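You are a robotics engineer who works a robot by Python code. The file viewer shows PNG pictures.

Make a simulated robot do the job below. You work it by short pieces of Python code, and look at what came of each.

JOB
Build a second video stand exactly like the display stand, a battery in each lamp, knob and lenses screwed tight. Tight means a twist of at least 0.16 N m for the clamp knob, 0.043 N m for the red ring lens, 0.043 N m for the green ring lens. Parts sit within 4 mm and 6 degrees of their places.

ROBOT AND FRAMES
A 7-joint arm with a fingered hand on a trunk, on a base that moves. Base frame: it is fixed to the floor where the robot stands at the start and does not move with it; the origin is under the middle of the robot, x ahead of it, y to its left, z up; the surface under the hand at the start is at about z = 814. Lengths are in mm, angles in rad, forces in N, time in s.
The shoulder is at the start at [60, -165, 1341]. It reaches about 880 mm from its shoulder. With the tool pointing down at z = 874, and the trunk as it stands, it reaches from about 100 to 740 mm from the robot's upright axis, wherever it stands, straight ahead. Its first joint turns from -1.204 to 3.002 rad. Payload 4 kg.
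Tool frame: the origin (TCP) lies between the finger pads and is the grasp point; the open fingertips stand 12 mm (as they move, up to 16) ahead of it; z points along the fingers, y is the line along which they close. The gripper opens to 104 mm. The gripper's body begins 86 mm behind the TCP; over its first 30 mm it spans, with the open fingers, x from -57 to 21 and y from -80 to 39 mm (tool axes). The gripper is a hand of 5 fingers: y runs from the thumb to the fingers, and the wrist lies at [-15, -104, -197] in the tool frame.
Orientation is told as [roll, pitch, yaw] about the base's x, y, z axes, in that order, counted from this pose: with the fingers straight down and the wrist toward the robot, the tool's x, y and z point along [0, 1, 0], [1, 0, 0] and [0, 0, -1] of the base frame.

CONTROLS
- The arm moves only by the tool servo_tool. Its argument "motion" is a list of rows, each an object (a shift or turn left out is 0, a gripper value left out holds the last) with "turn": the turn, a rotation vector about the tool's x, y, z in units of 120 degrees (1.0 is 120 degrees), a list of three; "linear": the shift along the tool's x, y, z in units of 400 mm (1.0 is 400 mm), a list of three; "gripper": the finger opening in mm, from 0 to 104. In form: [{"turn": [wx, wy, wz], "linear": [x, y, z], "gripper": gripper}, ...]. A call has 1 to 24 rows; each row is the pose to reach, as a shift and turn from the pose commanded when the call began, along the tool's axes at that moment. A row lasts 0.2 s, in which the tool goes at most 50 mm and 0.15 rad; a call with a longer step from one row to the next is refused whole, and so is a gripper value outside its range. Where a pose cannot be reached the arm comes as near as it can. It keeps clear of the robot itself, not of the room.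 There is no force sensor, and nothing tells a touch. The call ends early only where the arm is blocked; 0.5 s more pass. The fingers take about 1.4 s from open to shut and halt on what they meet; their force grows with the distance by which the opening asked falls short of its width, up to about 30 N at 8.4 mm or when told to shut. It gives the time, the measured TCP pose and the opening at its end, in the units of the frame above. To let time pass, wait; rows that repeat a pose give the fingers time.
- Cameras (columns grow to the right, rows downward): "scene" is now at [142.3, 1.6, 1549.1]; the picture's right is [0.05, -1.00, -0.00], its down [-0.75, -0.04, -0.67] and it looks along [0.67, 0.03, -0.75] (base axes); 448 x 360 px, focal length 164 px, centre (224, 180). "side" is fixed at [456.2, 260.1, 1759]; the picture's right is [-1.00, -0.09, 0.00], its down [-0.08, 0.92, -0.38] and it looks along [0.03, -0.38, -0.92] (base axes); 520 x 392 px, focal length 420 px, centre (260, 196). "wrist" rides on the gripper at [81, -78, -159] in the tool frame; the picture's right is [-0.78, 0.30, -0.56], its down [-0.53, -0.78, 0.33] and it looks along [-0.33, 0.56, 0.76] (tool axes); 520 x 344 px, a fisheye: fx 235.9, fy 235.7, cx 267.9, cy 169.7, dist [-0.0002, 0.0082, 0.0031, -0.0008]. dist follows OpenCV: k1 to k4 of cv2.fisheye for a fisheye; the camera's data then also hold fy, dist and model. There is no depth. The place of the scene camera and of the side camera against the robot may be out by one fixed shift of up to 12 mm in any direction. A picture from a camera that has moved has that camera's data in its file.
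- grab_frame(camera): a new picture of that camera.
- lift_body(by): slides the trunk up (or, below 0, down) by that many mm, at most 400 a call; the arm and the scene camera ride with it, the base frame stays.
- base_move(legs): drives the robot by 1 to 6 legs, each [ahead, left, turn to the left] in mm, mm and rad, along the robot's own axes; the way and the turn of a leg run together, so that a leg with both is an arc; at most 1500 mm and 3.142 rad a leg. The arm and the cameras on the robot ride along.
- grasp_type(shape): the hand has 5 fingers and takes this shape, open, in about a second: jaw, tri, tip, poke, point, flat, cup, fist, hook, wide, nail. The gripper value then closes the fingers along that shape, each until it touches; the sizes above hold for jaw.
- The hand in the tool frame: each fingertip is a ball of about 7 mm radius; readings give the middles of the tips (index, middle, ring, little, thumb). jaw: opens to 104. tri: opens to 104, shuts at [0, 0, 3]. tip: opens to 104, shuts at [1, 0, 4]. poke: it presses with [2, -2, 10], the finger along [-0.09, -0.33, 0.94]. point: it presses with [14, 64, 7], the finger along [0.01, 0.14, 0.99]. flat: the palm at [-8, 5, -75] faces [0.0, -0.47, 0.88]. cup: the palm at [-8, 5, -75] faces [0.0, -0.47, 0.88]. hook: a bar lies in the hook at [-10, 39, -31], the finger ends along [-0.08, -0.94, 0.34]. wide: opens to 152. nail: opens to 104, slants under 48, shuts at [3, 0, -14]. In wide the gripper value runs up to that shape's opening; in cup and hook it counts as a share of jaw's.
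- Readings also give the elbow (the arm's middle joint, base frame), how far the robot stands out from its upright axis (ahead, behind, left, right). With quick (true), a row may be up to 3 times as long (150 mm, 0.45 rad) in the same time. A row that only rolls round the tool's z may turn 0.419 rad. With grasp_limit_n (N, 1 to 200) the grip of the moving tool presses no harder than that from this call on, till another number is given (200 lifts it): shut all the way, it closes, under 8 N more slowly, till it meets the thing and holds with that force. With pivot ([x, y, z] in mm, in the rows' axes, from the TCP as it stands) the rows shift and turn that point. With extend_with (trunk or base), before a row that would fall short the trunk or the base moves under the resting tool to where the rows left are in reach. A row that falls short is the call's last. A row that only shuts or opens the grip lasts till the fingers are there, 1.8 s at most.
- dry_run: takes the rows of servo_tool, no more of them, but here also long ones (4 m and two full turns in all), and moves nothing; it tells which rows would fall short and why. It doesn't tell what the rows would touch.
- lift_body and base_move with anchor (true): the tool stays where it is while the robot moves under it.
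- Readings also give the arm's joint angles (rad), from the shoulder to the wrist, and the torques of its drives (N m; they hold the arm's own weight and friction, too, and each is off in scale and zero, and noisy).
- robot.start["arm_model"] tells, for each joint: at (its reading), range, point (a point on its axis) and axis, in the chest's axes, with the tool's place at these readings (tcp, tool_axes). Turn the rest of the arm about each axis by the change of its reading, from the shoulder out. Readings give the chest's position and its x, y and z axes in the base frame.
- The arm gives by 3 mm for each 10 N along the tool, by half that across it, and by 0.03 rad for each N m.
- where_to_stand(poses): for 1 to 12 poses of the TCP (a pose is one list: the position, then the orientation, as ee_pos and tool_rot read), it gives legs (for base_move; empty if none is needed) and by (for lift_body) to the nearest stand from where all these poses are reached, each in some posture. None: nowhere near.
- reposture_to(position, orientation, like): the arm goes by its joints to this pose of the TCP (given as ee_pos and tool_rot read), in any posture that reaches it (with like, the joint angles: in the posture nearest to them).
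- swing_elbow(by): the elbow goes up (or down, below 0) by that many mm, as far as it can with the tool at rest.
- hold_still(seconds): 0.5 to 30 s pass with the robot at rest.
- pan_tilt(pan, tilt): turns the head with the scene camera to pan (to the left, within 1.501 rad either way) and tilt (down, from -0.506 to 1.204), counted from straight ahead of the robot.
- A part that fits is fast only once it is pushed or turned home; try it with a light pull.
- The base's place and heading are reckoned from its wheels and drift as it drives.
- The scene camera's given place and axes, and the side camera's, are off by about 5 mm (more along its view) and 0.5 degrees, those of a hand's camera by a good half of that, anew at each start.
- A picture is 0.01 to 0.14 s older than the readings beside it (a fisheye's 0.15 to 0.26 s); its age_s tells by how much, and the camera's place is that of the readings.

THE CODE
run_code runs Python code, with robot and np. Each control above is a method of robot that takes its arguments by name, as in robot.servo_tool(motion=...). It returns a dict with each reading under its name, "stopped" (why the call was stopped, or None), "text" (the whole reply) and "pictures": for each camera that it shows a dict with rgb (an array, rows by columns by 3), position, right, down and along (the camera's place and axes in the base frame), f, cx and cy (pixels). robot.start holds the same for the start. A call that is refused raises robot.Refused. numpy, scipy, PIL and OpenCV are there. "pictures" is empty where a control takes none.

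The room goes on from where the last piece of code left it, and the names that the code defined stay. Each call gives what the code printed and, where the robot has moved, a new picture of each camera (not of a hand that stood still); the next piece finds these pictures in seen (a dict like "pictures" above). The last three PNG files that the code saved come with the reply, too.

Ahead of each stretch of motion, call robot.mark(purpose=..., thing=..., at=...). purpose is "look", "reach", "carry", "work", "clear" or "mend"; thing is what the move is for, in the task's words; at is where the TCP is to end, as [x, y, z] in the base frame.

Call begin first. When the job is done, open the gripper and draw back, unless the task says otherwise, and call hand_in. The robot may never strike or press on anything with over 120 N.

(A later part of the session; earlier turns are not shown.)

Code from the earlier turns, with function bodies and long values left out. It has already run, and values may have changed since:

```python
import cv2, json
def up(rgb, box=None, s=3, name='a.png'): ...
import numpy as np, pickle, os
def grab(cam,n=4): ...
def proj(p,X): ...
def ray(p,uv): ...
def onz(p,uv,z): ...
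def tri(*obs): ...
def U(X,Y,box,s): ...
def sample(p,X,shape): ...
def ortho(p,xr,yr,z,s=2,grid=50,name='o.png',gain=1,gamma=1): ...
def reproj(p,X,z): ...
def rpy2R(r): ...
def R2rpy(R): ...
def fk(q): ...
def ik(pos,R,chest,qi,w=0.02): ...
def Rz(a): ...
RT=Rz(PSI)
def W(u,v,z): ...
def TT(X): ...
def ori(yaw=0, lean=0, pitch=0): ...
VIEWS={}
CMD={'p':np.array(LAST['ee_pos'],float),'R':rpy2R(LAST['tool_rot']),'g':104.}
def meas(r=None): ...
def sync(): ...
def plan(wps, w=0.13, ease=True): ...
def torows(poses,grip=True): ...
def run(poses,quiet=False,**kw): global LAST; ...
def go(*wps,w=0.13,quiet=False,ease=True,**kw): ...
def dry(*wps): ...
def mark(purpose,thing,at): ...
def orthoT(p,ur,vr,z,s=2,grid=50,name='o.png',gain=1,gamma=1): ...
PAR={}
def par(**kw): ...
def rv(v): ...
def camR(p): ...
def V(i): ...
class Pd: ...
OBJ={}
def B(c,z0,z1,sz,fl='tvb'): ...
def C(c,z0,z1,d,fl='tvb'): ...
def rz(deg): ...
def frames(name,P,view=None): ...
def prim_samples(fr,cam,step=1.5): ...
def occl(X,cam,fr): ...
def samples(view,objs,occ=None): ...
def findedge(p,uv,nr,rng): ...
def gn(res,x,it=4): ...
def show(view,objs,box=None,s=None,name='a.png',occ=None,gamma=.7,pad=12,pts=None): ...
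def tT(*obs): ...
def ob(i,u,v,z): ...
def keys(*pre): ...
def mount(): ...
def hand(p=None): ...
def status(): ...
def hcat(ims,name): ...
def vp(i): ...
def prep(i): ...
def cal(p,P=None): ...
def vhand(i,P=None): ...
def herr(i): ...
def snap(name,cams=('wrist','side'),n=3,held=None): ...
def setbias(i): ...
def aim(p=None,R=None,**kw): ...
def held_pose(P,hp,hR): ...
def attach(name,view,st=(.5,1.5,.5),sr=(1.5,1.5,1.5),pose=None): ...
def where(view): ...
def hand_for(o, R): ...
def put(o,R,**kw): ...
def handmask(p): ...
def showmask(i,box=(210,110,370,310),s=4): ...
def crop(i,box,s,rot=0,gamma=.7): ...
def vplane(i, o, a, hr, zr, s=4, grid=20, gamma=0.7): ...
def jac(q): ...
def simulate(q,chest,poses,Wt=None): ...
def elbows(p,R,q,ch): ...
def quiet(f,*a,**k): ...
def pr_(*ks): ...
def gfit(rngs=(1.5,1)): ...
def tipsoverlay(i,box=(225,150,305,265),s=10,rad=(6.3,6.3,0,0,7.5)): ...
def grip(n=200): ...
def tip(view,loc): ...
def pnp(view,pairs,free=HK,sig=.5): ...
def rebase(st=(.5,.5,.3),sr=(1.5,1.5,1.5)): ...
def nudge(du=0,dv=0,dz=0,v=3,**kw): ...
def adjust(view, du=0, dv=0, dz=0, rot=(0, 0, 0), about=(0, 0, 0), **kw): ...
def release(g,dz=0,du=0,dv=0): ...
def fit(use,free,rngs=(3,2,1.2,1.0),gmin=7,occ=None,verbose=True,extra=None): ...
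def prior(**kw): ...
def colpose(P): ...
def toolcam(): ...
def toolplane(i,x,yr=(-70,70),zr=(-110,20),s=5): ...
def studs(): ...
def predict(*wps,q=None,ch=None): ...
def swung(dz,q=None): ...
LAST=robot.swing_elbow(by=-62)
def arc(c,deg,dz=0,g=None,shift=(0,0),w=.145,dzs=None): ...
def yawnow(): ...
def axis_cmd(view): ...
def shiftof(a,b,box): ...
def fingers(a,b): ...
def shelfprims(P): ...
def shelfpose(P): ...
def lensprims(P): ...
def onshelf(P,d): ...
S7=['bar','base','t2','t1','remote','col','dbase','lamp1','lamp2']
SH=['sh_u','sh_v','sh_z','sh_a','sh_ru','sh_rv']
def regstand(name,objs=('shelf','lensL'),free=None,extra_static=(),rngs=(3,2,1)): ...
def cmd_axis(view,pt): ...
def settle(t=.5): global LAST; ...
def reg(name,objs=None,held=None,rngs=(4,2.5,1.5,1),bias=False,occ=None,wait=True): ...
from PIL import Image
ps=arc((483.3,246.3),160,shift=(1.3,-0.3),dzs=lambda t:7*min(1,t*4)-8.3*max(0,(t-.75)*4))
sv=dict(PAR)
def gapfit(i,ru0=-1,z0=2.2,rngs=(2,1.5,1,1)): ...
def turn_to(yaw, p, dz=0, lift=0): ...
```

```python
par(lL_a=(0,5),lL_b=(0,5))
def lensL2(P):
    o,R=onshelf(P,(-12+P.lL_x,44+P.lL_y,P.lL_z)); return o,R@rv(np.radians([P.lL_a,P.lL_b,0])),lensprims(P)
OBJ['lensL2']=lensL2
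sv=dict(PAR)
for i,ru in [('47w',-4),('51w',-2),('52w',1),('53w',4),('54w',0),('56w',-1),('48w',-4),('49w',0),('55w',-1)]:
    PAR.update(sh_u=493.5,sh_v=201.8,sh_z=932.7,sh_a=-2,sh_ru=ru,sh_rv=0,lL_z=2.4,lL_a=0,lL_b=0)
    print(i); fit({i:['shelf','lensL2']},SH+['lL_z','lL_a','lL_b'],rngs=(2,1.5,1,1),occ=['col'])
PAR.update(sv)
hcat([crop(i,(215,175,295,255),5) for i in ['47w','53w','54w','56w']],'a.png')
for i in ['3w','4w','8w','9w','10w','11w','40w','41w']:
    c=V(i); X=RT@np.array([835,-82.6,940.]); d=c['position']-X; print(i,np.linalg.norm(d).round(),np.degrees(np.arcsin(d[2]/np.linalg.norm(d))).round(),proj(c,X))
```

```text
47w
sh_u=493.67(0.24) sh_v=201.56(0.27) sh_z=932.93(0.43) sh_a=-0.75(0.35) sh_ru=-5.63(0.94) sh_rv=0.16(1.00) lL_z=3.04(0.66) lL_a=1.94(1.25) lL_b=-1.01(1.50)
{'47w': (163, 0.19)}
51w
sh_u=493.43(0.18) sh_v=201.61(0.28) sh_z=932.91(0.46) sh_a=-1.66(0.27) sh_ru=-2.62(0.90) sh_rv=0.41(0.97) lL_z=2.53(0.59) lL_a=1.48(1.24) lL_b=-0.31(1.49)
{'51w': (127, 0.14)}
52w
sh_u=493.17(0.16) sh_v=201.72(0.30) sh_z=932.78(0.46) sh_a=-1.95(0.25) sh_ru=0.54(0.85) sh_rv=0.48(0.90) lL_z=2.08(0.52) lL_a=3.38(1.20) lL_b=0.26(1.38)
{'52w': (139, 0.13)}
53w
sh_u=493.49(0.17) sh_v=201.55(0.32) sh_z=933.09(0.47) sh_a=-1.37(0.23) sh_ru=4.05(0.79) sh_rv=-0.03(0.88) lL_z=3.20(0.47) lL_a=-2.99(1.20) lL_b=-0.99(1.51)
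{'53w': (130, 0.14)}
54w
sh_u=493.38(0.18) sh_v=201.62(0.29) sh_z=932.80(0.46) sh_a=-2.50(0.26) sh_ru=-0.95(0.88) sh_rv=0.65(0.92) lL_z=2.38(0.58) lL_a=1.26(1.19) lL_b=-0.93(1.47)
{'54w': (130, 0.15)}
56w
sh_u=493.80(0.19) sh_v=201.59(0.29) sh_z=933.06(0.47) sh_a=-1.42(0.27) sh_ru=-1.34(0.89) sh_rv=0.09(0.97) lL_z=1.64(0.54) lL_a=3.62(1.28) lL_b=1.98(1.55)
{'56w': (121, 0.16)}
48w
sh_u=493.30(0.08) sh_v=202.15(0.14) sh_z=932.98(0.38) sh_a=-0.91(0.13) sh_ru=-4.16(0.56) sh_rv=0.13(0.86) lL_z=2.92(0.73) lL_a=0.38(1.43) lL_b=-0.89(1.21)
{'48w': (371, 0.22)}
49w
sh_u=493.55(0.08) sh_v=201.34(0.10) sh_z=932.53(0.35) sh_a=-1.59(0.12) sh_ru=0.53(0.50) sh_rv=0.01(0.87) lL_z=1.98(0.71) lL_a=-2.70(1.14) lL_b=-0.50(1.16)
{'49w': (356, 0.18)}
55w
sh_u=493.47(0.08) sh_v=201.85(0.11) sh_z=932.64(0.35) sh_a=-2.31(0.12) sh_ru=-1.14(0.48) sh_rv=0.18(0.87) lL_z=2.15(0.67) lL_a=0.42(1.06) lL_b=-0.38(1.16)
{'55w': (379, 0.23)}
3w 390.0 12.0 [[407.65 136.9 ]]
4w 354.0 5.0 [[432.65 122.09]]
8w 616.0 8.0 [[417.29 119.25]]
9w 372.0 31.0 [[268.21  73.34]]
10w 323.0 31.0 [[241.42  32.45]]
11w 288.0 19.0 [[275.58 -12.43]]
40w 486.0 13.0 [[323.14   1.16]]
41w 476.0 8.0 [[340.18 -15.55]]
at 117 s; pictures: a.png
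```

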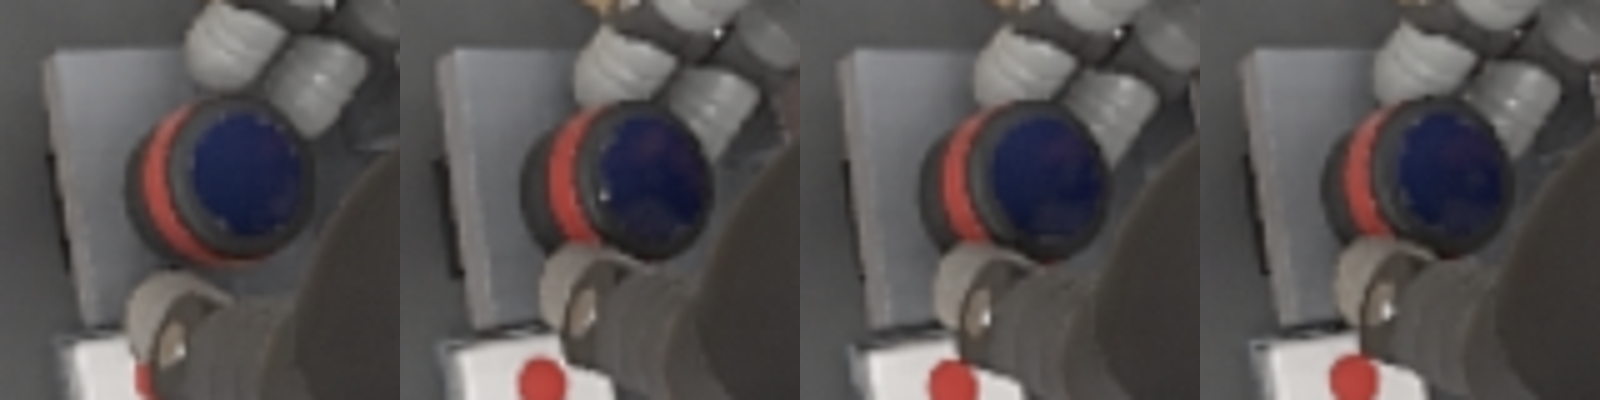

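```python
mark('reach','red ring lens',W(483.5,246.5,949))
release(33)
run(turn_to(128,(483.4,247.2,948.6),lift=7))
reg('57',S7,occ=['shelf','lensL']); gapfit('57w',-1.5,2)
print(onshelf(Pd(PAR),[-12,44,PAR['lL_z']+16])[0])
hcat([crop(i,(215,175,295,255),6) for i in ['48w','55w','57w']],'a.png')
```

```text
t 123.4 T [483.92 248.06 949.44] err [0.52 0.86 0.84] [0.24 0.16 0.02] ee-err [0.05 1.31 0.2 ] open 34.4 tq [18.17, 1.12, 4.71, 3.85, 0.93, 0.09, 0.07] 
57 hand [483.12 247.   948.76] err [-0.28 -0.2   0.16] [ 0.05  0.19 -0.09] corr [-0.78 -0.14 -0.35 -0.03 -0.06 -0.09] {'57w': (621, 0.11)} open 34.4 tq [17.98, 1.02, 4.77, 3.89, 0.9, 0.21, 0.11]
sh_u=493.73(0.07) sh_v=202.06(0.12) sh_z=932.85(0.35) sh_a=-1.38(0.10) sh_ru=-3.35(0.51) sh_rv=-0.35(0.50) lL_z=2.05(0.51)
{'57w': (388, 0.27)}
[482.7  247.32 948.22]
at 124 s; pictures: scene, wrist, side, a.png
```

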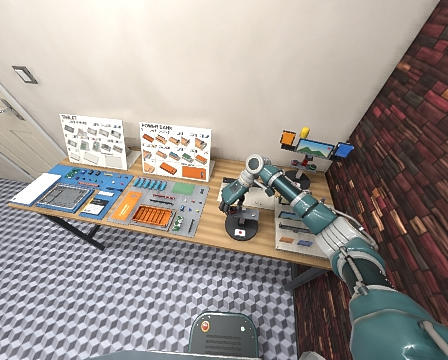

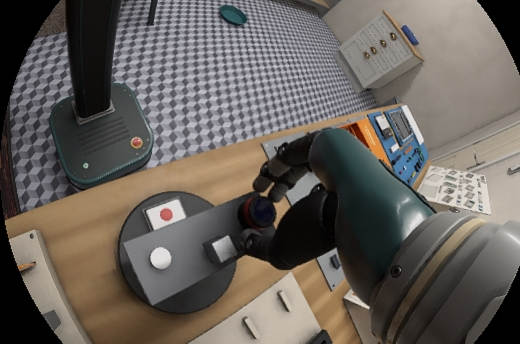

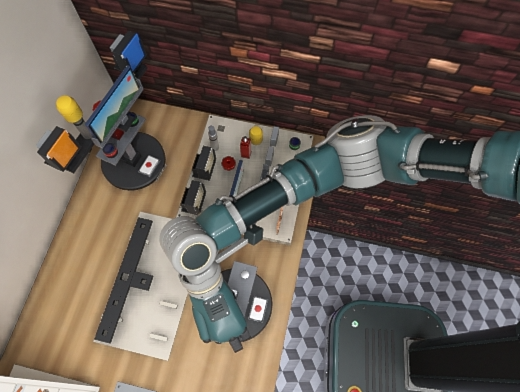

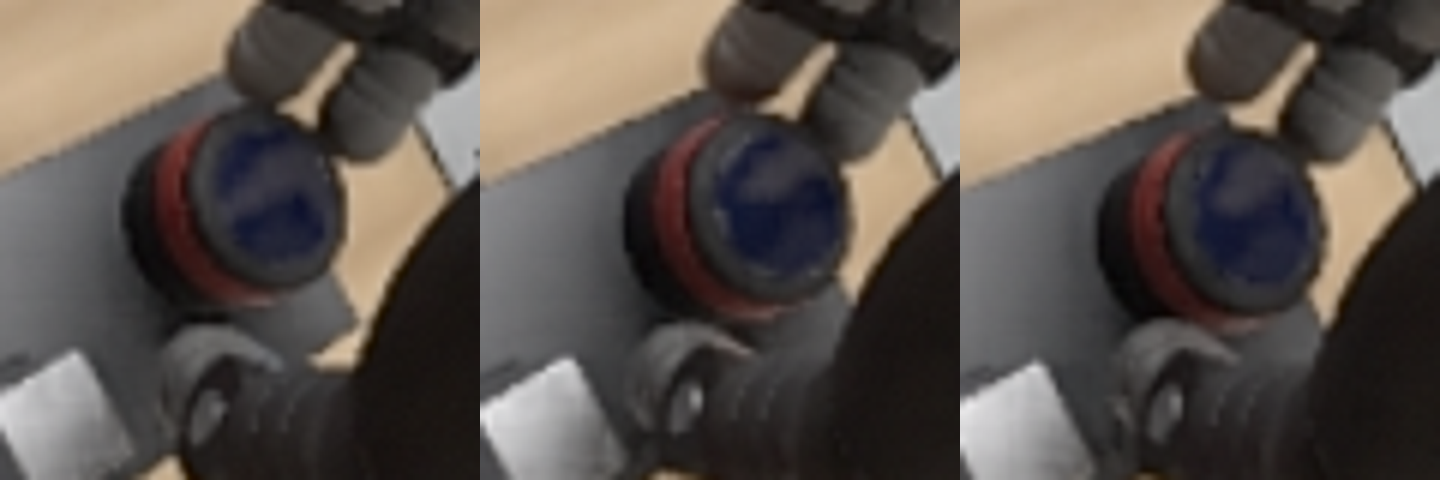

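```python
mark('work','red ring lens',W(483.2,247.3,946.5))
TL=rv(RT@np.radians([-3.7,0,0]))
def spin(deg,axis,d=(0,0,0),w=.145,c=None):
    n=int(np.ceil(abs(np.radians(deg))/w))+1; s=np.r_[.5,np.ones(n-2),.5]; s=np.cumsum(s)/s.sum(); c=CMD['p'] if c is None else c
    return [(c+rv(axis*np.radians(deg*t))@(CMD['p']-c)+W(*d)*t,rv(axis*np.radians(deg*t))@CMD['R'],CMD['g']) for t in s]
AX=TL@np.array([0,0,1.])
go(dict(p=W(483.3,247.1,948.4),R=TL@ori(128),v=4),quiet=True)
grip(10)
go(dict(p=CMD['p']-2.2*AX,v=2))
reg('58',S7,occ=['shelf','lensL']); gapfit('58w',-3.5,2); print(LAST['fingertips'])
run(spin(-80,AX,d=(0.2,0.2,-.5)))
reg('59',S7,occ=['shelf','lensL']); gapfit('59w',-3.5,2); print(LAST['fingertips']); fingers('58w','59w')
hcat([crop(i,(215,165,305,255),7) for i in ['58w','59w']],'a.png')
```

```text
t 125.6 T [483.57 247.72 948.79] err [0.27 0.62 0.39] [ 0.25  0.4  -0.14] ee-err [-1.3  0.2  0. ] open 25.0 tq [17.88, 1.18, 5.0, 3.85, 0.85, 0.15, 0.04] 
[[8.1, 17.7, 4.2], [-9.2, 17.2, 2.5], [-24.6, -7.3, -56.9], [-36.2, -7.8, -64.2], [0.3, -20.6, 2.4]]
t 126.5 T [483.61 248.13 947.77] err [0.31 1.17 1.57] [ 0.22  0.23 -0.21] ee-err [-0.95 -0.01  2.9 ] open 23.8 tq [17.35, 0.72, 4.11, 3.12, 0.6, 0.09, 0.04] 
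58 hand [482.98 246.79 947.02] err [-0.32 -0.17  0.82] [ 0.11  0.29 -0.13] corr [-0.85  0.73  0.53  0.01 -0.09 -0.02] {'58w': (625, 0.11)} open 23.8 tq [17.18, 0.95, 4.49, 3.44, 0.62, 0.17, 0.03]
sh_u=493.93(0.08) sh_v=202.14(0.10) sh_z=932.85(0.36) sh_a=-1.08(0.10) sh_ru=-4.51(0.49) sh_rv=0.29(0.60) lL_z=2.15(0.54)
{'58w': (349, 0.22)}
[[8.1, 17.7, 4.2], [-9.2, 17.2, 2.5], [-25.3, -5.6, -64.6], [-36.4, -6.1, -71.2], [-0.3, -18.4, 2.2]]
t 129.6 T [481.78 246.84 946.18] err [-1.72 -0.32  0.48] [ 0.3   0.26 -0.37] ee-err [-1.17 -0.11  2.9 ] open 23.8 tq [13.75, 2.02, 4.64, 4.02, -0.09, 0.51, 0.07] 
59 hand [482.05 247.03 946.53] err [-1.45 -0.13  0.83] [ 0.25  0.31 -0.2 ] corr [-0.37  0.26  0.66  0.05 -0.03  0.04] {'59w': (571, 0.16)} open 23.8 tq [13.62, 2.67, 4.4, 4.38, -0.08, 0.59, -0.02]
sh_u=493.84(0.18) sh_v=201.59(0.12) sh_z=933.85(0.30) sh_a=-0.87(0.25) sh_ru=-5.83(0.35) sh_rv=0.32(0.45) lL_z=1.84(0.50)
{'59w': (293, 0.18)}
[[8.1, 17.7, 4.2], [-9.2, 17.2, 2.5], [-25.0, -4.0, -64.4], [-36.4, -6.1, -71.2], [-0.3, -18.4, 2.2]]
58w 59w thumb ([0.2, 0.3], 0.9) index ([-0.2, -0.3], 0.81) middle ([-0.2, -0.3], 0.69)
at 130 s; pictures: scene, wrist, side, a.png
```

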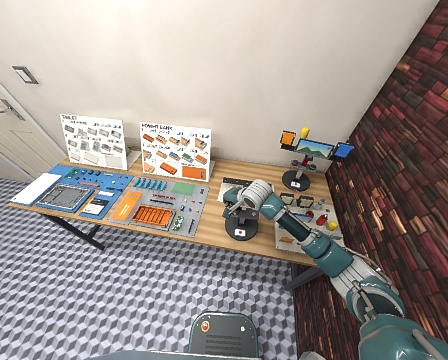

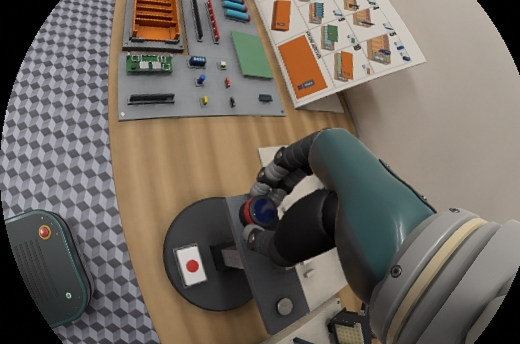

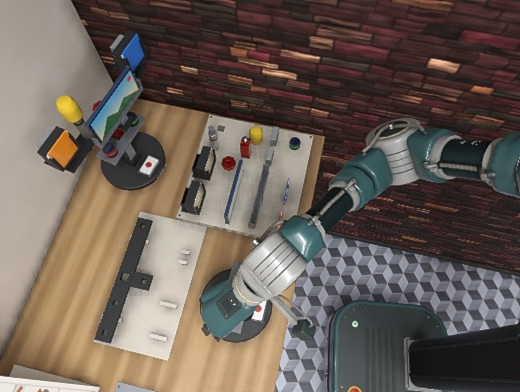

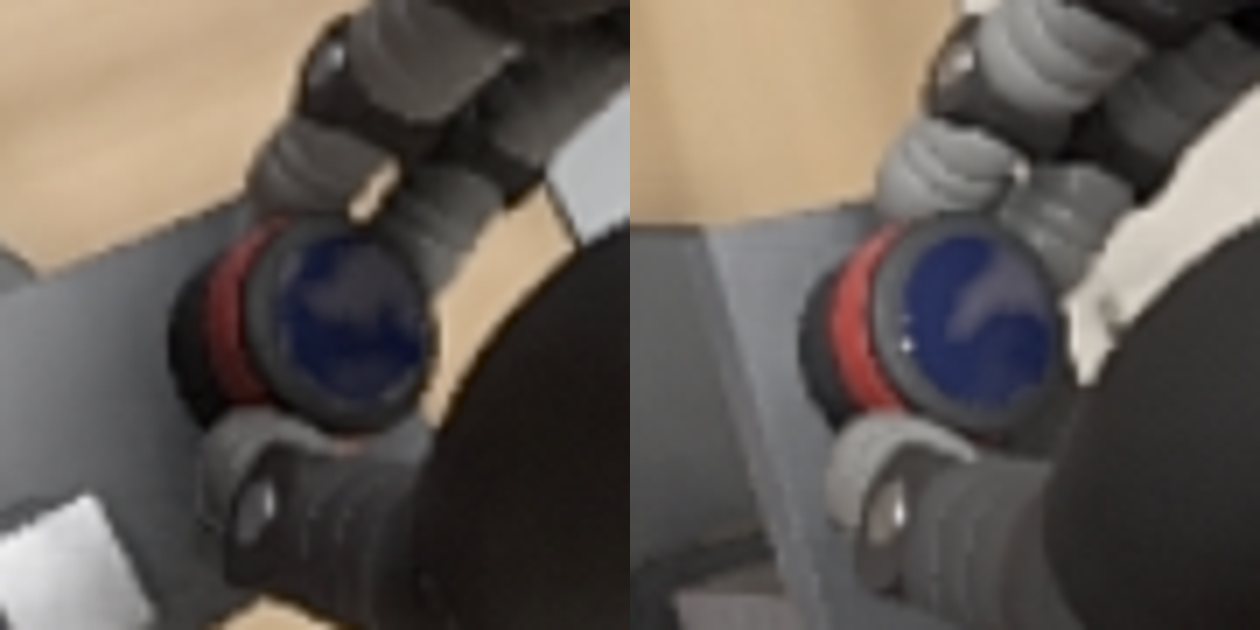

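```python
run(spin(-83,AX,d=(0.6,-0.4,-1.2)))
reg('60',S7,occ=['shelf','lensL']); gapfit('60w',-4.5,2); print(LAST['fingertips']); fingers('58w','60w')
hcat([crop(i,(215,165,305,255),6) for i in ['47w','56w','60w']],'a.png')
```

```text
t 132.5 T [481.9  248.12 945.39] err [-2.2   1.36  0.88] [-0.11  0.08  0.1 ] ee-err [-2.23  0.02  1.2 ] open 23.8 tq [12.48, -2.58, 1.67, 5.03, -0.44, 0.06, 0.07] 
60 hand [482.11 247.49 945.83] err [-1.99  0.74  1.33] [-0.1   0.03  0.09] corr [ 0.01 -0.07 -0.21  0.1   0.03  0.04] {'60w': (1105, 0.16)} open 23.8 tq [12.45, -2.7, 1.53, 5.1, -0.39, 0.18, 0.03]
sh_u=493.74(0.26) sh_v=201.79(0.26) sh_z=932.83(0.43) sh_a=-0.66(0.29) sh_ru=-4.99(0.61) sh_rv=0.48(0.54) lL_z=1.70(0.50)
{'60w': (121, 0.2)}
[[7.9, 15.7, 3.8], [-8.8, 15.8, 3.2], [-25.0, -4.0, -64.4], [-36.4, -6.1, -71.2], [0.3, -19.7, 0.9]]
58w 60w thumb ([-0.3, 0.2], 0.67) index ([-0.3, -0.3], 0.78) middle ([-2.2, -0.8], 0.59)
at 133 s; pictures: scene, wrist, side, a.png
```

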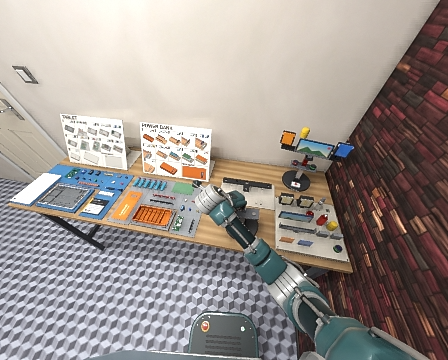

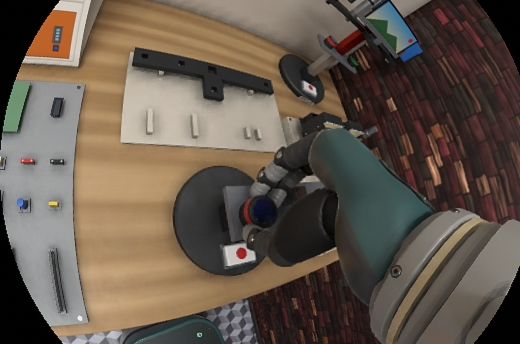

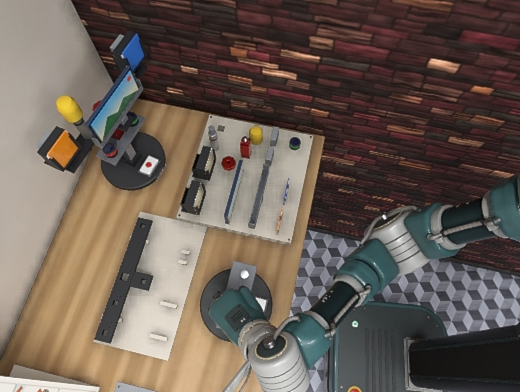

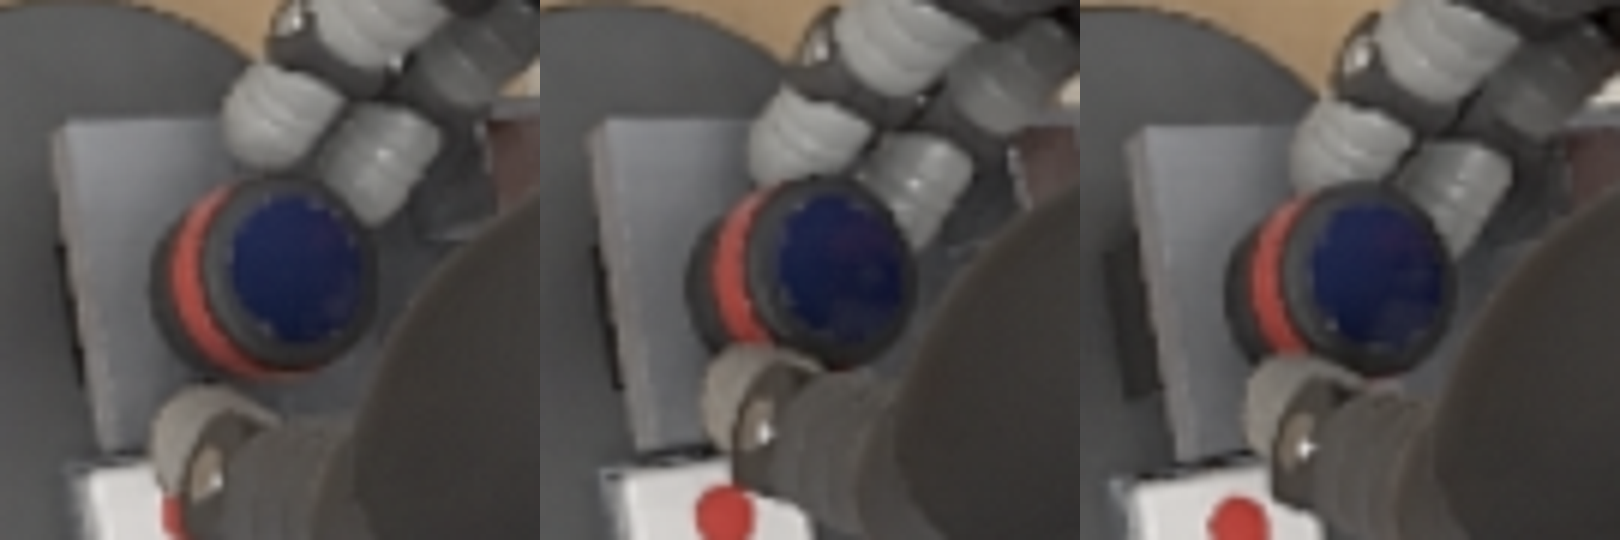

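```python
def back(deg,p,lift=7,g=33):
    release(g); d=np.array(p,float)-TT(CMD['p']); ps=spin(deg,AX,d=d); n=len(ps)
    ps=[(q+np.array([0,0,lift*min(1,(i+1)/n*4,(n-1-i)/n*4)]),R,g_) for i,(q,R,g_) in enumerate(ps)]
    run(ps,quiet=True)
def stroke(deg,p,push=1.5,N=10):
    run([(CMD['p'],CMD['R'],0.)],quiet=True,grasp_limit_n=N); f0=LAST['fingertips']
    d=np.array(p,float)-TT(CMD['p'])+[0,0,push]; ps=spin(-deg,AX,d=d); n=len(ps)
    ps=[(q-np.array([0,0,push*min(1,(i+1)/2)]),R,g_) for i,(q,R,g_) in enumerate(ps)]
    run(ps,quiet=True); print([f0[k] for k in (0,1,4)],'->',[LAST['fingertips'][k] for k in (0,1,4)])
mark('work','red ring lens',W(484.2,246.6,944.6))
back(163,(483.0,247.2,947.3))
stroke(163,(484.3,246.6,944.6))
reg('61',S7,occ=['shelf','lensL']); gapfit('61w',-4.5,1.4); fingers('60w','61w')
hcat([crop(i,(215,165,305,255),6) for i in ['56w','60w','61w']],'a.png')
```

```text
[[9.6, 16.5, 4.4], [-8.2, 17.8, 3.8], [0.4, -20.0, 3.8]] -> [[9.2, 15.1, 4.3], [-8.3, 15.9, 3.1], [-0.8, -19.8, 3.6]]
61 hand [483.05 247.84 945.92] err [-1.25  1.24  1.32] [ 0.05  0.02 -0.13] corr [0.32 0.01 0.06 0.04 0.04 0.08] {'61w': (1090, 0.17)} open 19.7 tq [12.06, -2.2, 1.39, 4.96, -0.26, -0.03, 0.0]
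sh_u=493.83(0.30) sh_v=201.69(0.26) sh_z=933.00(0.44) sh_a=-0.83(0.34) sh_ru=-5.39(0.66) sh_rv=0.27(0.54) lL_z=1.58(0.51)
{'61w': (114, 0.16)}
60w 61w thumb ([0.8, 0.7], 0.9) index ([-0.7, 1.2], 0.95) middle ([-0.8, 0.8], 0.9)
at 146 s; pictures: scene, wrist, side, a.png
```

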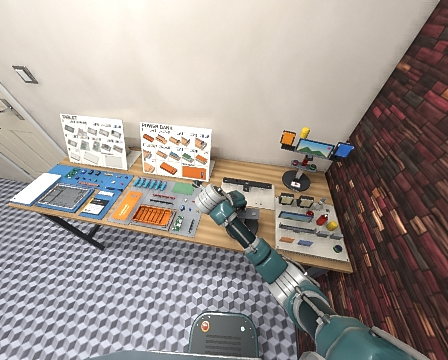

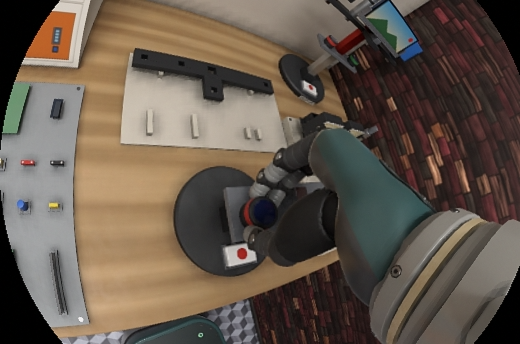

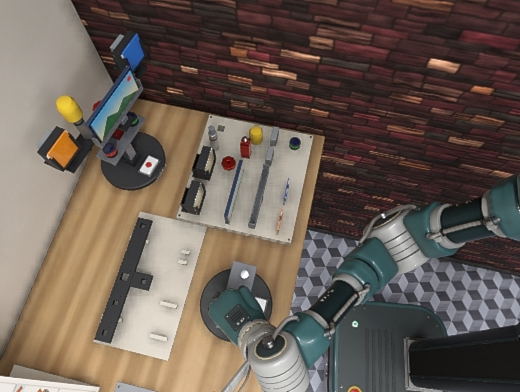

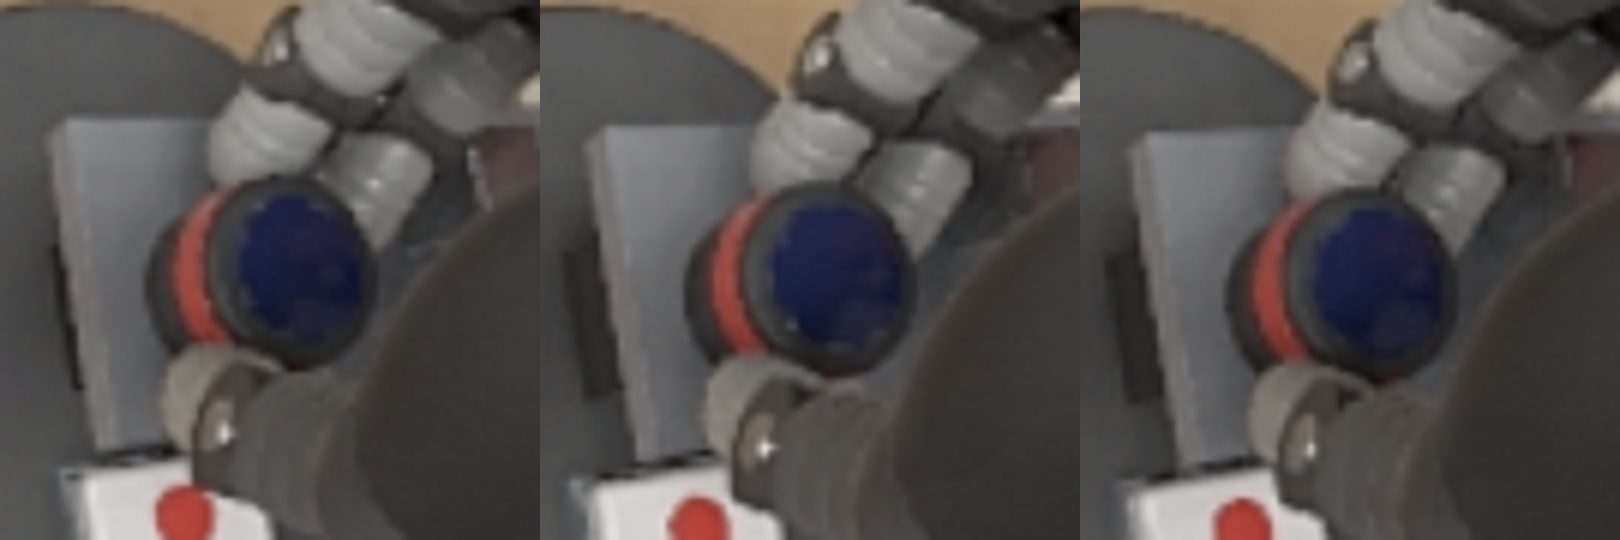

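```python
def shift2(a,b,box):
    # subpixel shift by ECC
    A=np.log(VIEWS[a]['f32'].mean(-1)+10).astype(np.float32); Bm=np.log(VIEWS[b]['f32'].mean(-1)+10).astype(np.float32); x0,y0,x1,y1=box
    s0=shiftof(a,b,box)[0]; M=np.array([[1,0,x0+s0[0]],[0,1,y0+s0[1]]],np.float32)
    try: cc,M=cv2.findTransformECC(A[y0:y1,x0:x1].copy(),Bm,M,cv2.MOTION_TRANSLATION,(3,100,1e-5),None,1)
    except Exception as e: return np.array(s0),0
    return (M[:,2]-[x0,y0]).round(2),round(cc,2)
for a,b in [('60w','61w'),('54w','56w'),('54w','61w'),('56w','61w')]:
    print(a,b,'lens',shift2(a,b,(239,200,262,220)),'corner',shift2(a,b,(219,181,240,205)),'thumb',shift2(a,b,(244,225,262,244)),'idx',shift2(a,b,(248,180,268,194)),'mid',shift2(a,b,(271,186,287,200)),'idxjoint',shift2(a,b,(257,164,282,182)))
fit({'61w':['base','remote']},['b_u','b_v','b_a','rm_u','rm_v'],rngs=(2,1),occ=['shelf','col','lensL'])
hcat([crop(i,(235,150,305,255),7) for i in ['54w','56w','61w']],'a.png')
```

```text
60w 61w lens (array([0.42, 1.01]), 0.96) corner (array([0.4 , 1.08]), 0.99) thumb (array([0.81, 0.74]), 0.93) idx (array([-0.66,  1.13]), 0.98) mid (array([-1.2 ,  0.54]), 0.97) idxjoint (array([-0.56,  1.14]), 0.98)
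54w 56w lens (array([ 0.71, -0.73]), 0.97) corner (array([ 0.5 , -0.25]), 0.99) thumb (array([ 0.38, -1.42]), 0.96) idx (array([ 0.06, -0.77]), 0.98) mid (array([ 0.73, -1.85]), 0.98) idxjoint (array([-0.2 , -0.87]), 0.97)
54w 61w lens (array([0.67, 1.73]), 0.97) corner (array([0.92, 2.09]), 0.97) thumb (array([1.25, 1.44]), 0.96) idx (array([-0.41,  1.36]), 0.98) mid (array([-0.6 , -0.27]), 0.96) idxjoint (array([-0.49,  1.23]), 0.96)
56w 61w lens (array([-0.03,  2.43]), 0.97) corner (array([0.33, 2.3 ]), 0.98) thumb (array([0.99, 2.68]), 0.92) idx (array([-0.44,  2.19]), 0.97) mid (array([-1.26,  1.5 ]), 0.96) idxjoint (array([-0.3 ,  2.11]), 0.96)
b_u=493.65(0.14) b_v=201.80(0.15) b_a=-0.17(0.32) rm_u=444.39(0.22) rm_v=201.80(0.24)
{'61w': (295, 0.23)}
at 146 s; pictures: a.png
```

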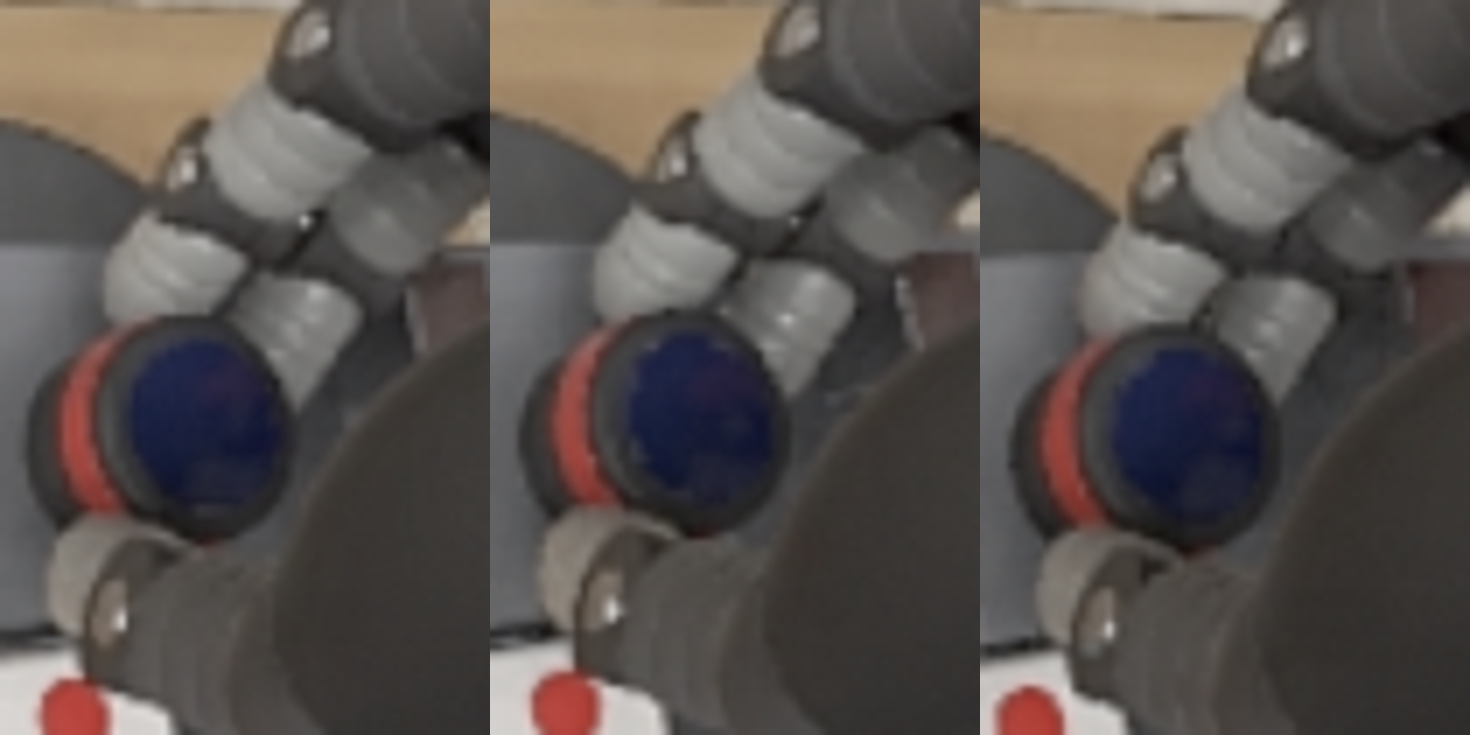

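```python
mark('work','red ring lens',W(484.0,246.8,945))
back(70,(483.6,247.2,946.8),lift=4)
grip(10); go(dict(p=CMD['p']-1.2*AX,v=2),quiet=True)
reg('62',S7,occ=['shelf','lensL']); gapfit('62w',-4.5,1.4); f0=LAST['fingertips']
run(spin(-25,AX,d=(0.1,0,-.1),w=.1))
reg('63',S7,occ=['shelf','lensL']); gapfit('63w',-4.5,1.4); print(f0,LAST['fingertips'])
def drag(a,b): print(a,b,'lens',shift2(a,b,(242,202,262,220)),'thumb',shift2(a,b,(246,228,262,244)),'idx',shift2(a,b,(251,182,268,194)),'mid',shift2(a,b,(271,186,285,200)),'idxjoint',shift2(a,b,(261,166,282,182)))
drag('62w','63w')
hcat([crop(i,(230,150,305,255),8) for i in ['62w','63w']],'a.png')
```

```text
t 151.0 T [482.68 246.2  947.17] err [-0.92 -1.    0.37] [ 0.02 -0.01 -0.16] ee-err [-1.26 -0.96  0.4 ] open 18.9 tq [14.15, 0.72, 4.16, 5.19, -0.2, 0.78, 0.06] 
[[8.7, 15.2, 5.3], [-9.2, 16.4, 3.1], [-25.0, -6.0, -60.6], [-36.1, -8.9, -65.4], [-0.3, -18.6, 3.4]]
62 hand [482.17 247.03 946.52] err [-1.43 -0.1   0.92] [ 0.16 -0.1  -0.18] corr [ 0.06 -0.41  0.22  0.07  0.06  0.02] {'62w': (600, 0.16)} open 18.8 tq [12.83, 1.85, 4.09, 4.68, -0.28, 0.52, 0.04]
sh_u=493.89(0.18) sh_v=201.75(0.15) sh_z=933.63(0.32) sh_a=-1.37(0.20) sh_ru=-5.79(0.30) sh_rv=0.30(0.48) lL_z=1.50(0.51)
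{'62w': (283, 0.15)}
t 153.9 T [482.5  246.27 947.18] err [-1.2  -0.85  1.68] [-0.19  0.19  0.1 ] ee-err [-2.67 -0.15  1.7 ] open 18.8 tq [12.66, 0.15, 2.84, 4.69, -0.51, 0.32, 0.06] 
63 hand [481.81 246.94 946.26] err [-1.89 -0.18  0.76] [-0.12  0.22  0.11] corr [-0.45  0.04  0.61 -0.02 -0.05  0.09] {'63w': (662, 0.15)} open 18.8 tq [12.71, 0.68, 3.0, 5.05, -0.35, 0.42, 0.05]
sh_u=494.01(0.17) sh_v=201.62(0.19) sh_z=933.68(0.33) sh_a=-0.98(0.17) sh_ru=-6.96(0.33) sh_rv=-0.63(0.60) lL_z=2.57(0.71)
{'63w': (222, 0.18)}
[[10.1, 15.8, 4.0], [-8.0, 16.6, 4.2], [-24.6, -4.9, -66.0], [-37.6, -5.7, -71.5], [-0.3, -18.6, 3.4]] [[10.1, 15.8, 4.0], [-8.0, 16.6, 4.2], [-24.6, -4.9, -66.0], [-37.6, -5.7, -71.5], [-0.3, -18.6, 3.4]]
62w 63w lens (array([-0.24, -0.06]), 0.91) thumb (array([-0.35, -0.64]), 0.95) idx (array([-0.18, -0.23]), 0.94) mid (array([ 0.2 , -0.15]), 0.96) idxjoint (array([ 0.01, -0.41]), 0.95)
at 154 s; pictures: scene, wrist, side, a.png
```

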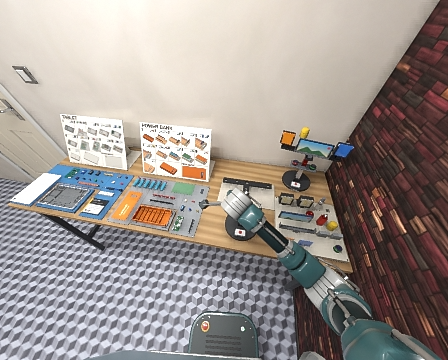

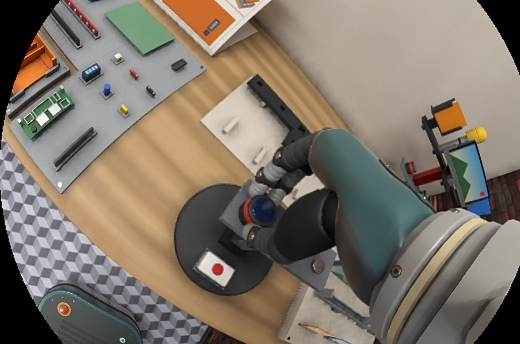

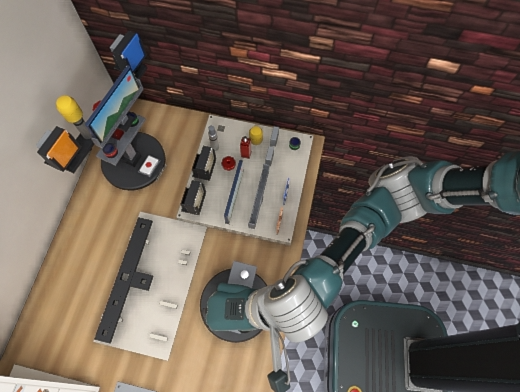

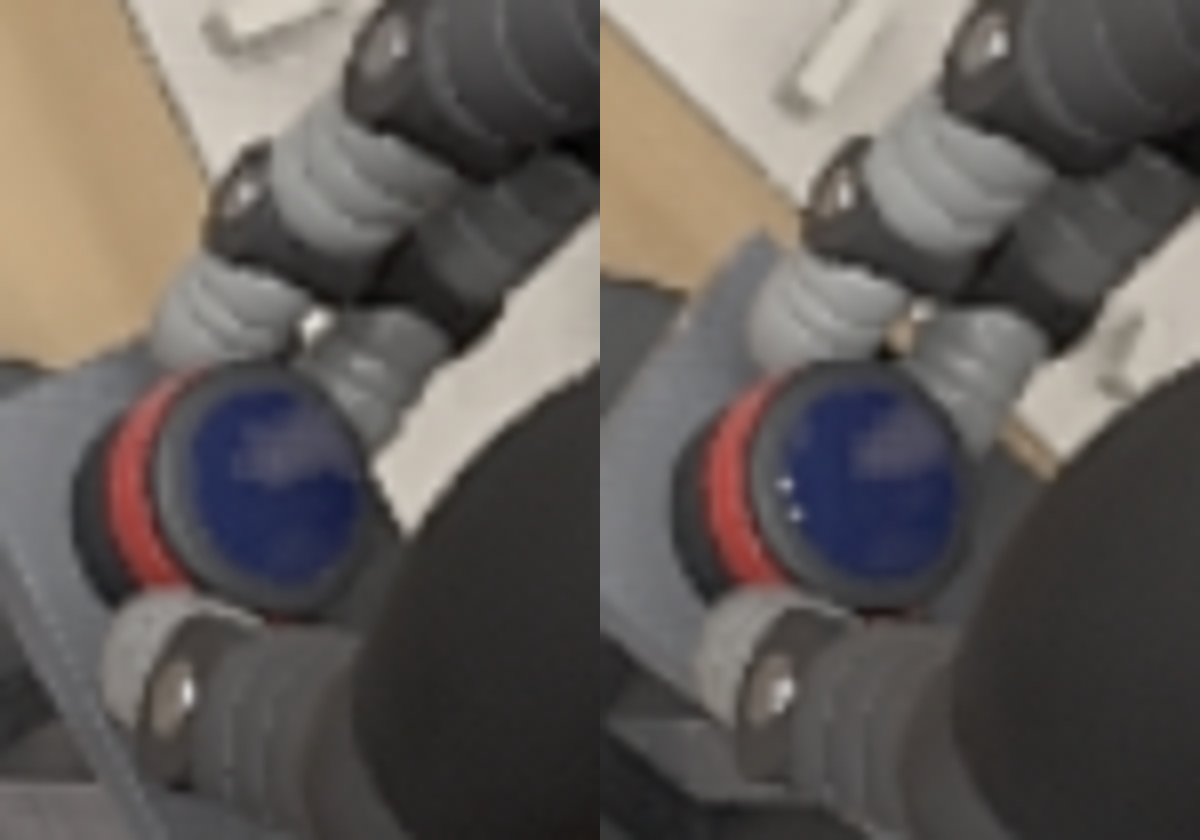

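```python
run(spin(-45,AX,d=(0.5,-0.4,0)),quiet=True)
back(163,(483.2,247.2,946.9))
reg('64',S7,occ=['shelf','lensL']); gapfit('64w',-4,1.3)
print(onshelf(Pd(PAR),[-12,44,PAR['lL_z']+16])[0])
hcat([crop(i,(225,175,300,250),7) for i in ['48w','57w','64w']],'a.png')
```

```text
64 hand [483.2  246.67 947.73] err [ 0.   -0.53  0.83] [-0.02  0.33  0.08] corr [-1.04  0.41  0.07 -0.01 -0.09 -0.04] {'64w': (613, 0.11)} open 33.9 tq [18.06, 0.69, 4.86, 3.85, 0.87, 0.15, 0.09]
sh_u=494.00(0.07) sh_v=202.34(0.10) sh_z=932.95(0.36) sh_a=-0.71(0.09) sh_ru=-4.81(0.50) sh_rv=-0.06(0.46) lL_z=1.25(0.50)
{'64w': (392, 0.22)}
[482.53 247.78 946.44]
at 163 s; pictures: scene, wrist, side, a.png
```

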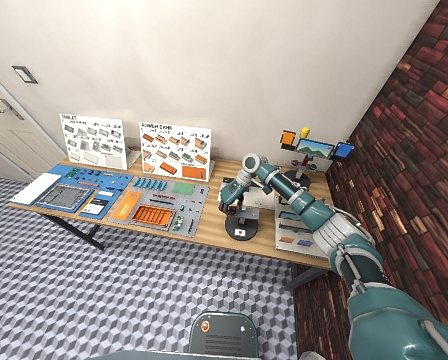

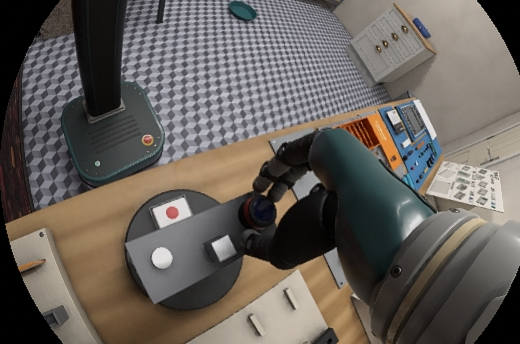

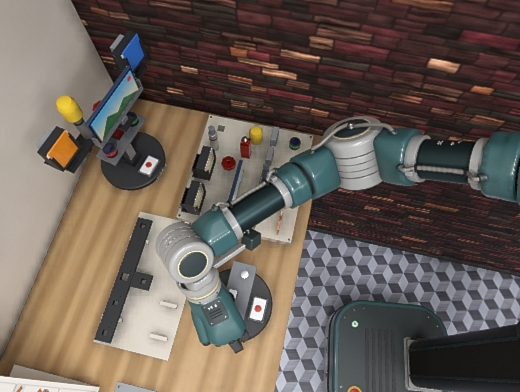

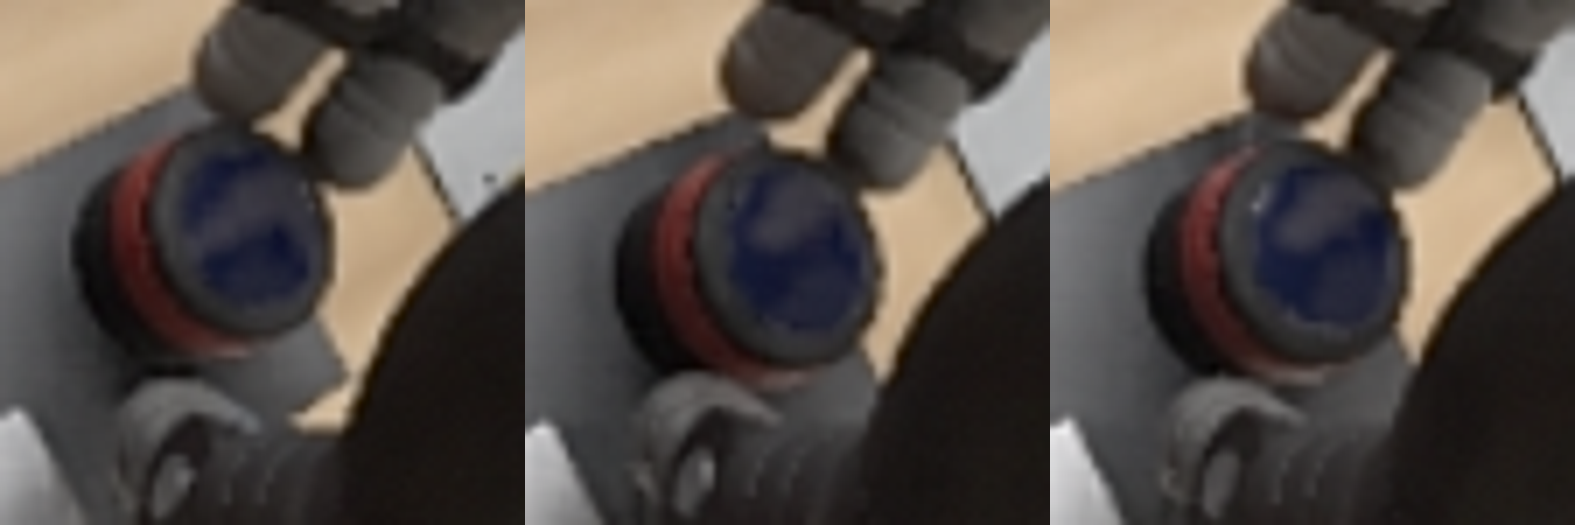

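```python
go(dict(p=W(482.9,247.8,946.2),v=3),quiet=True)
stroke(163,(484.2,246.8,944.6),push=1.2)
settle(); snap('65'); drag('60w','65w')
back(163,(482.9,247.8,946.0))
reg('66',S7,occ=['shelf','lensL']); gapfit('66w',-4,1.0)
print(onshelf(Pd(PAR),[-12,44,PAR['lL_z']+16])[0])
hcat([crop(i,(225,175,300,250),7) for i in ['64w','66w','65w']],'a.png')
```

```text
[[9.3, 16.1, 3.5], [-9.1, 15.7, 2.9], [0.0, -20.4, 3.2]] -> [[8.7, 15.6, 4.2], [-9.1, 15.7, 2.9], [-0.4, -20.2, 2.9]]
60w 65w lens (array([0.34, 1.01]), 0.97) thumb (array([-0.08,  0.56]), 0.96) idx (array([-1.31,  1.68]), 0.97) mid (array([-0.53,  0.86]), 0.99) idxjoint (array([-0.77,  1.67]), 0.97)
66 hand [483.14 246.93 947.  ] err [ 0.24 -0.87  1.  ] [ 0.08  0.04 -0.08] corr [-0.97  0.6   0.06  0.04 -0.14  0.02] {'66w': (612, 0.11)} open 33.1 tq [18.27, 0.37, 5.06, 4.02, 0.85, 0.15, 0.11]
sh_u=493.77(0.08) sh_v=202.06(0.10) sh_z=932.80(0.36) sh_a=-0.67(0.09) sh_ru=-4.69(0.48) sh_rv=-0.04(0.48) lL_z=0.98(0.50)
{'66w': (398, 0.23)}
[482.28 247.44 946.1 ]
at 176 s; pictures: scene, wrist, side, a.png
```

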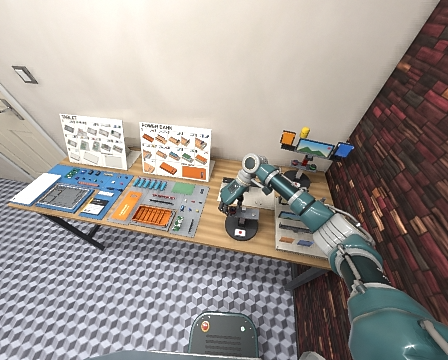

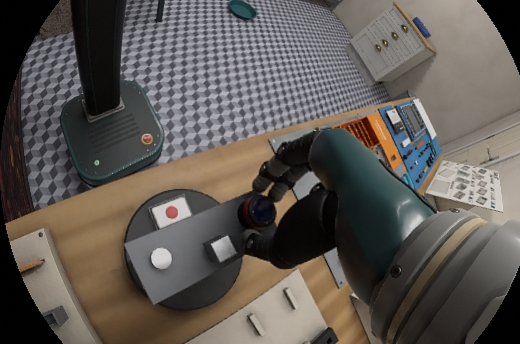

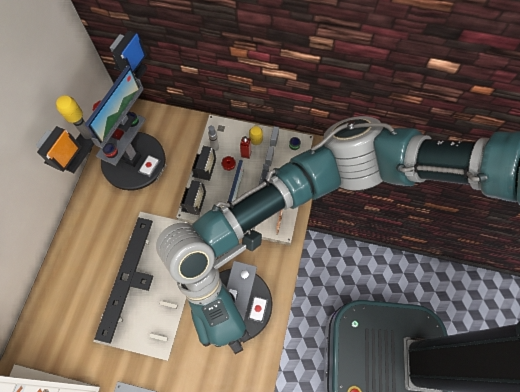

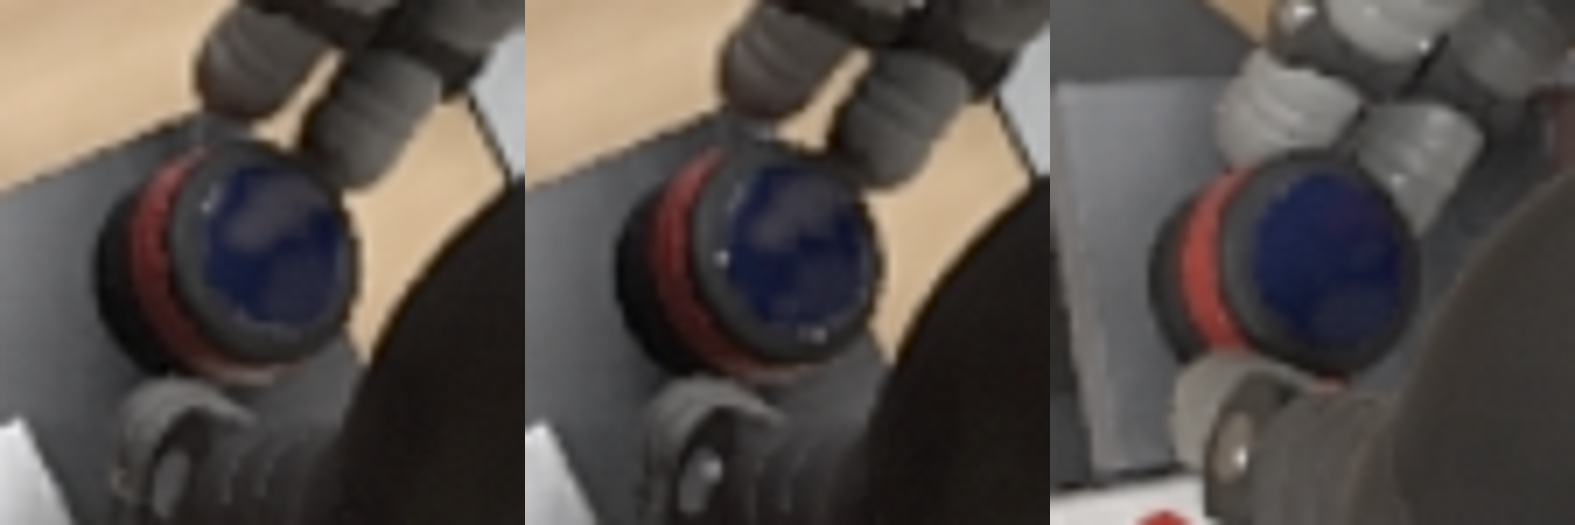

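```python
def cmp125(a,b):
    print(a,b,'lens left',shift2(a,b,(235,200,253,222)),'lens all',shift2(a,b,(238,196,278,226)),'edge',shift2(a,b,(205,194,242,215)),'spigot',shift2(a,b,(203,230,238,266)),'stud',shift2(a,b,(148,245,176,272)))
cmp125('64w','66w')
def diffimg(a,b,box,s=8,sh=(0,0)):
    A=VIEWS[a]['f32']; Bm=cv2.warpAffine(VIEWS[b]['f32'].astype(np.float32),np.float32([[1,0,-sh[0]],[0,1,-sh[1]]]),(A.shape[1],A.shape[0]),flags=cv2.INTER_CUBIC)
    Bm=Bm*A.mean()/Bm.mean(); D=np.clip(128+4*(Bm-A),0,255).astype(np.uint8)
    im=Image.fromarray(D).crop(box); return im.resize((im.width*s,im.height*s),Image.BICUBIC)
hcat([diffimg('64w','66w',(120,170,300,310),7,shift2('64w','66w',(203,230,238,266))[0])],'a.png')
```

```text
64w 66w lens left (array([-0.51, -0.14]), 0.98) lens all (array([-0.39,  0.09]), 0.97) edge (array([-0.42, -0.33]), 0.99) spigot (array([-0.19,  0.41]), 0.99) stud (array([-0.64,  0.39]), 0.99)
at 176 s; pictures: a.png
```

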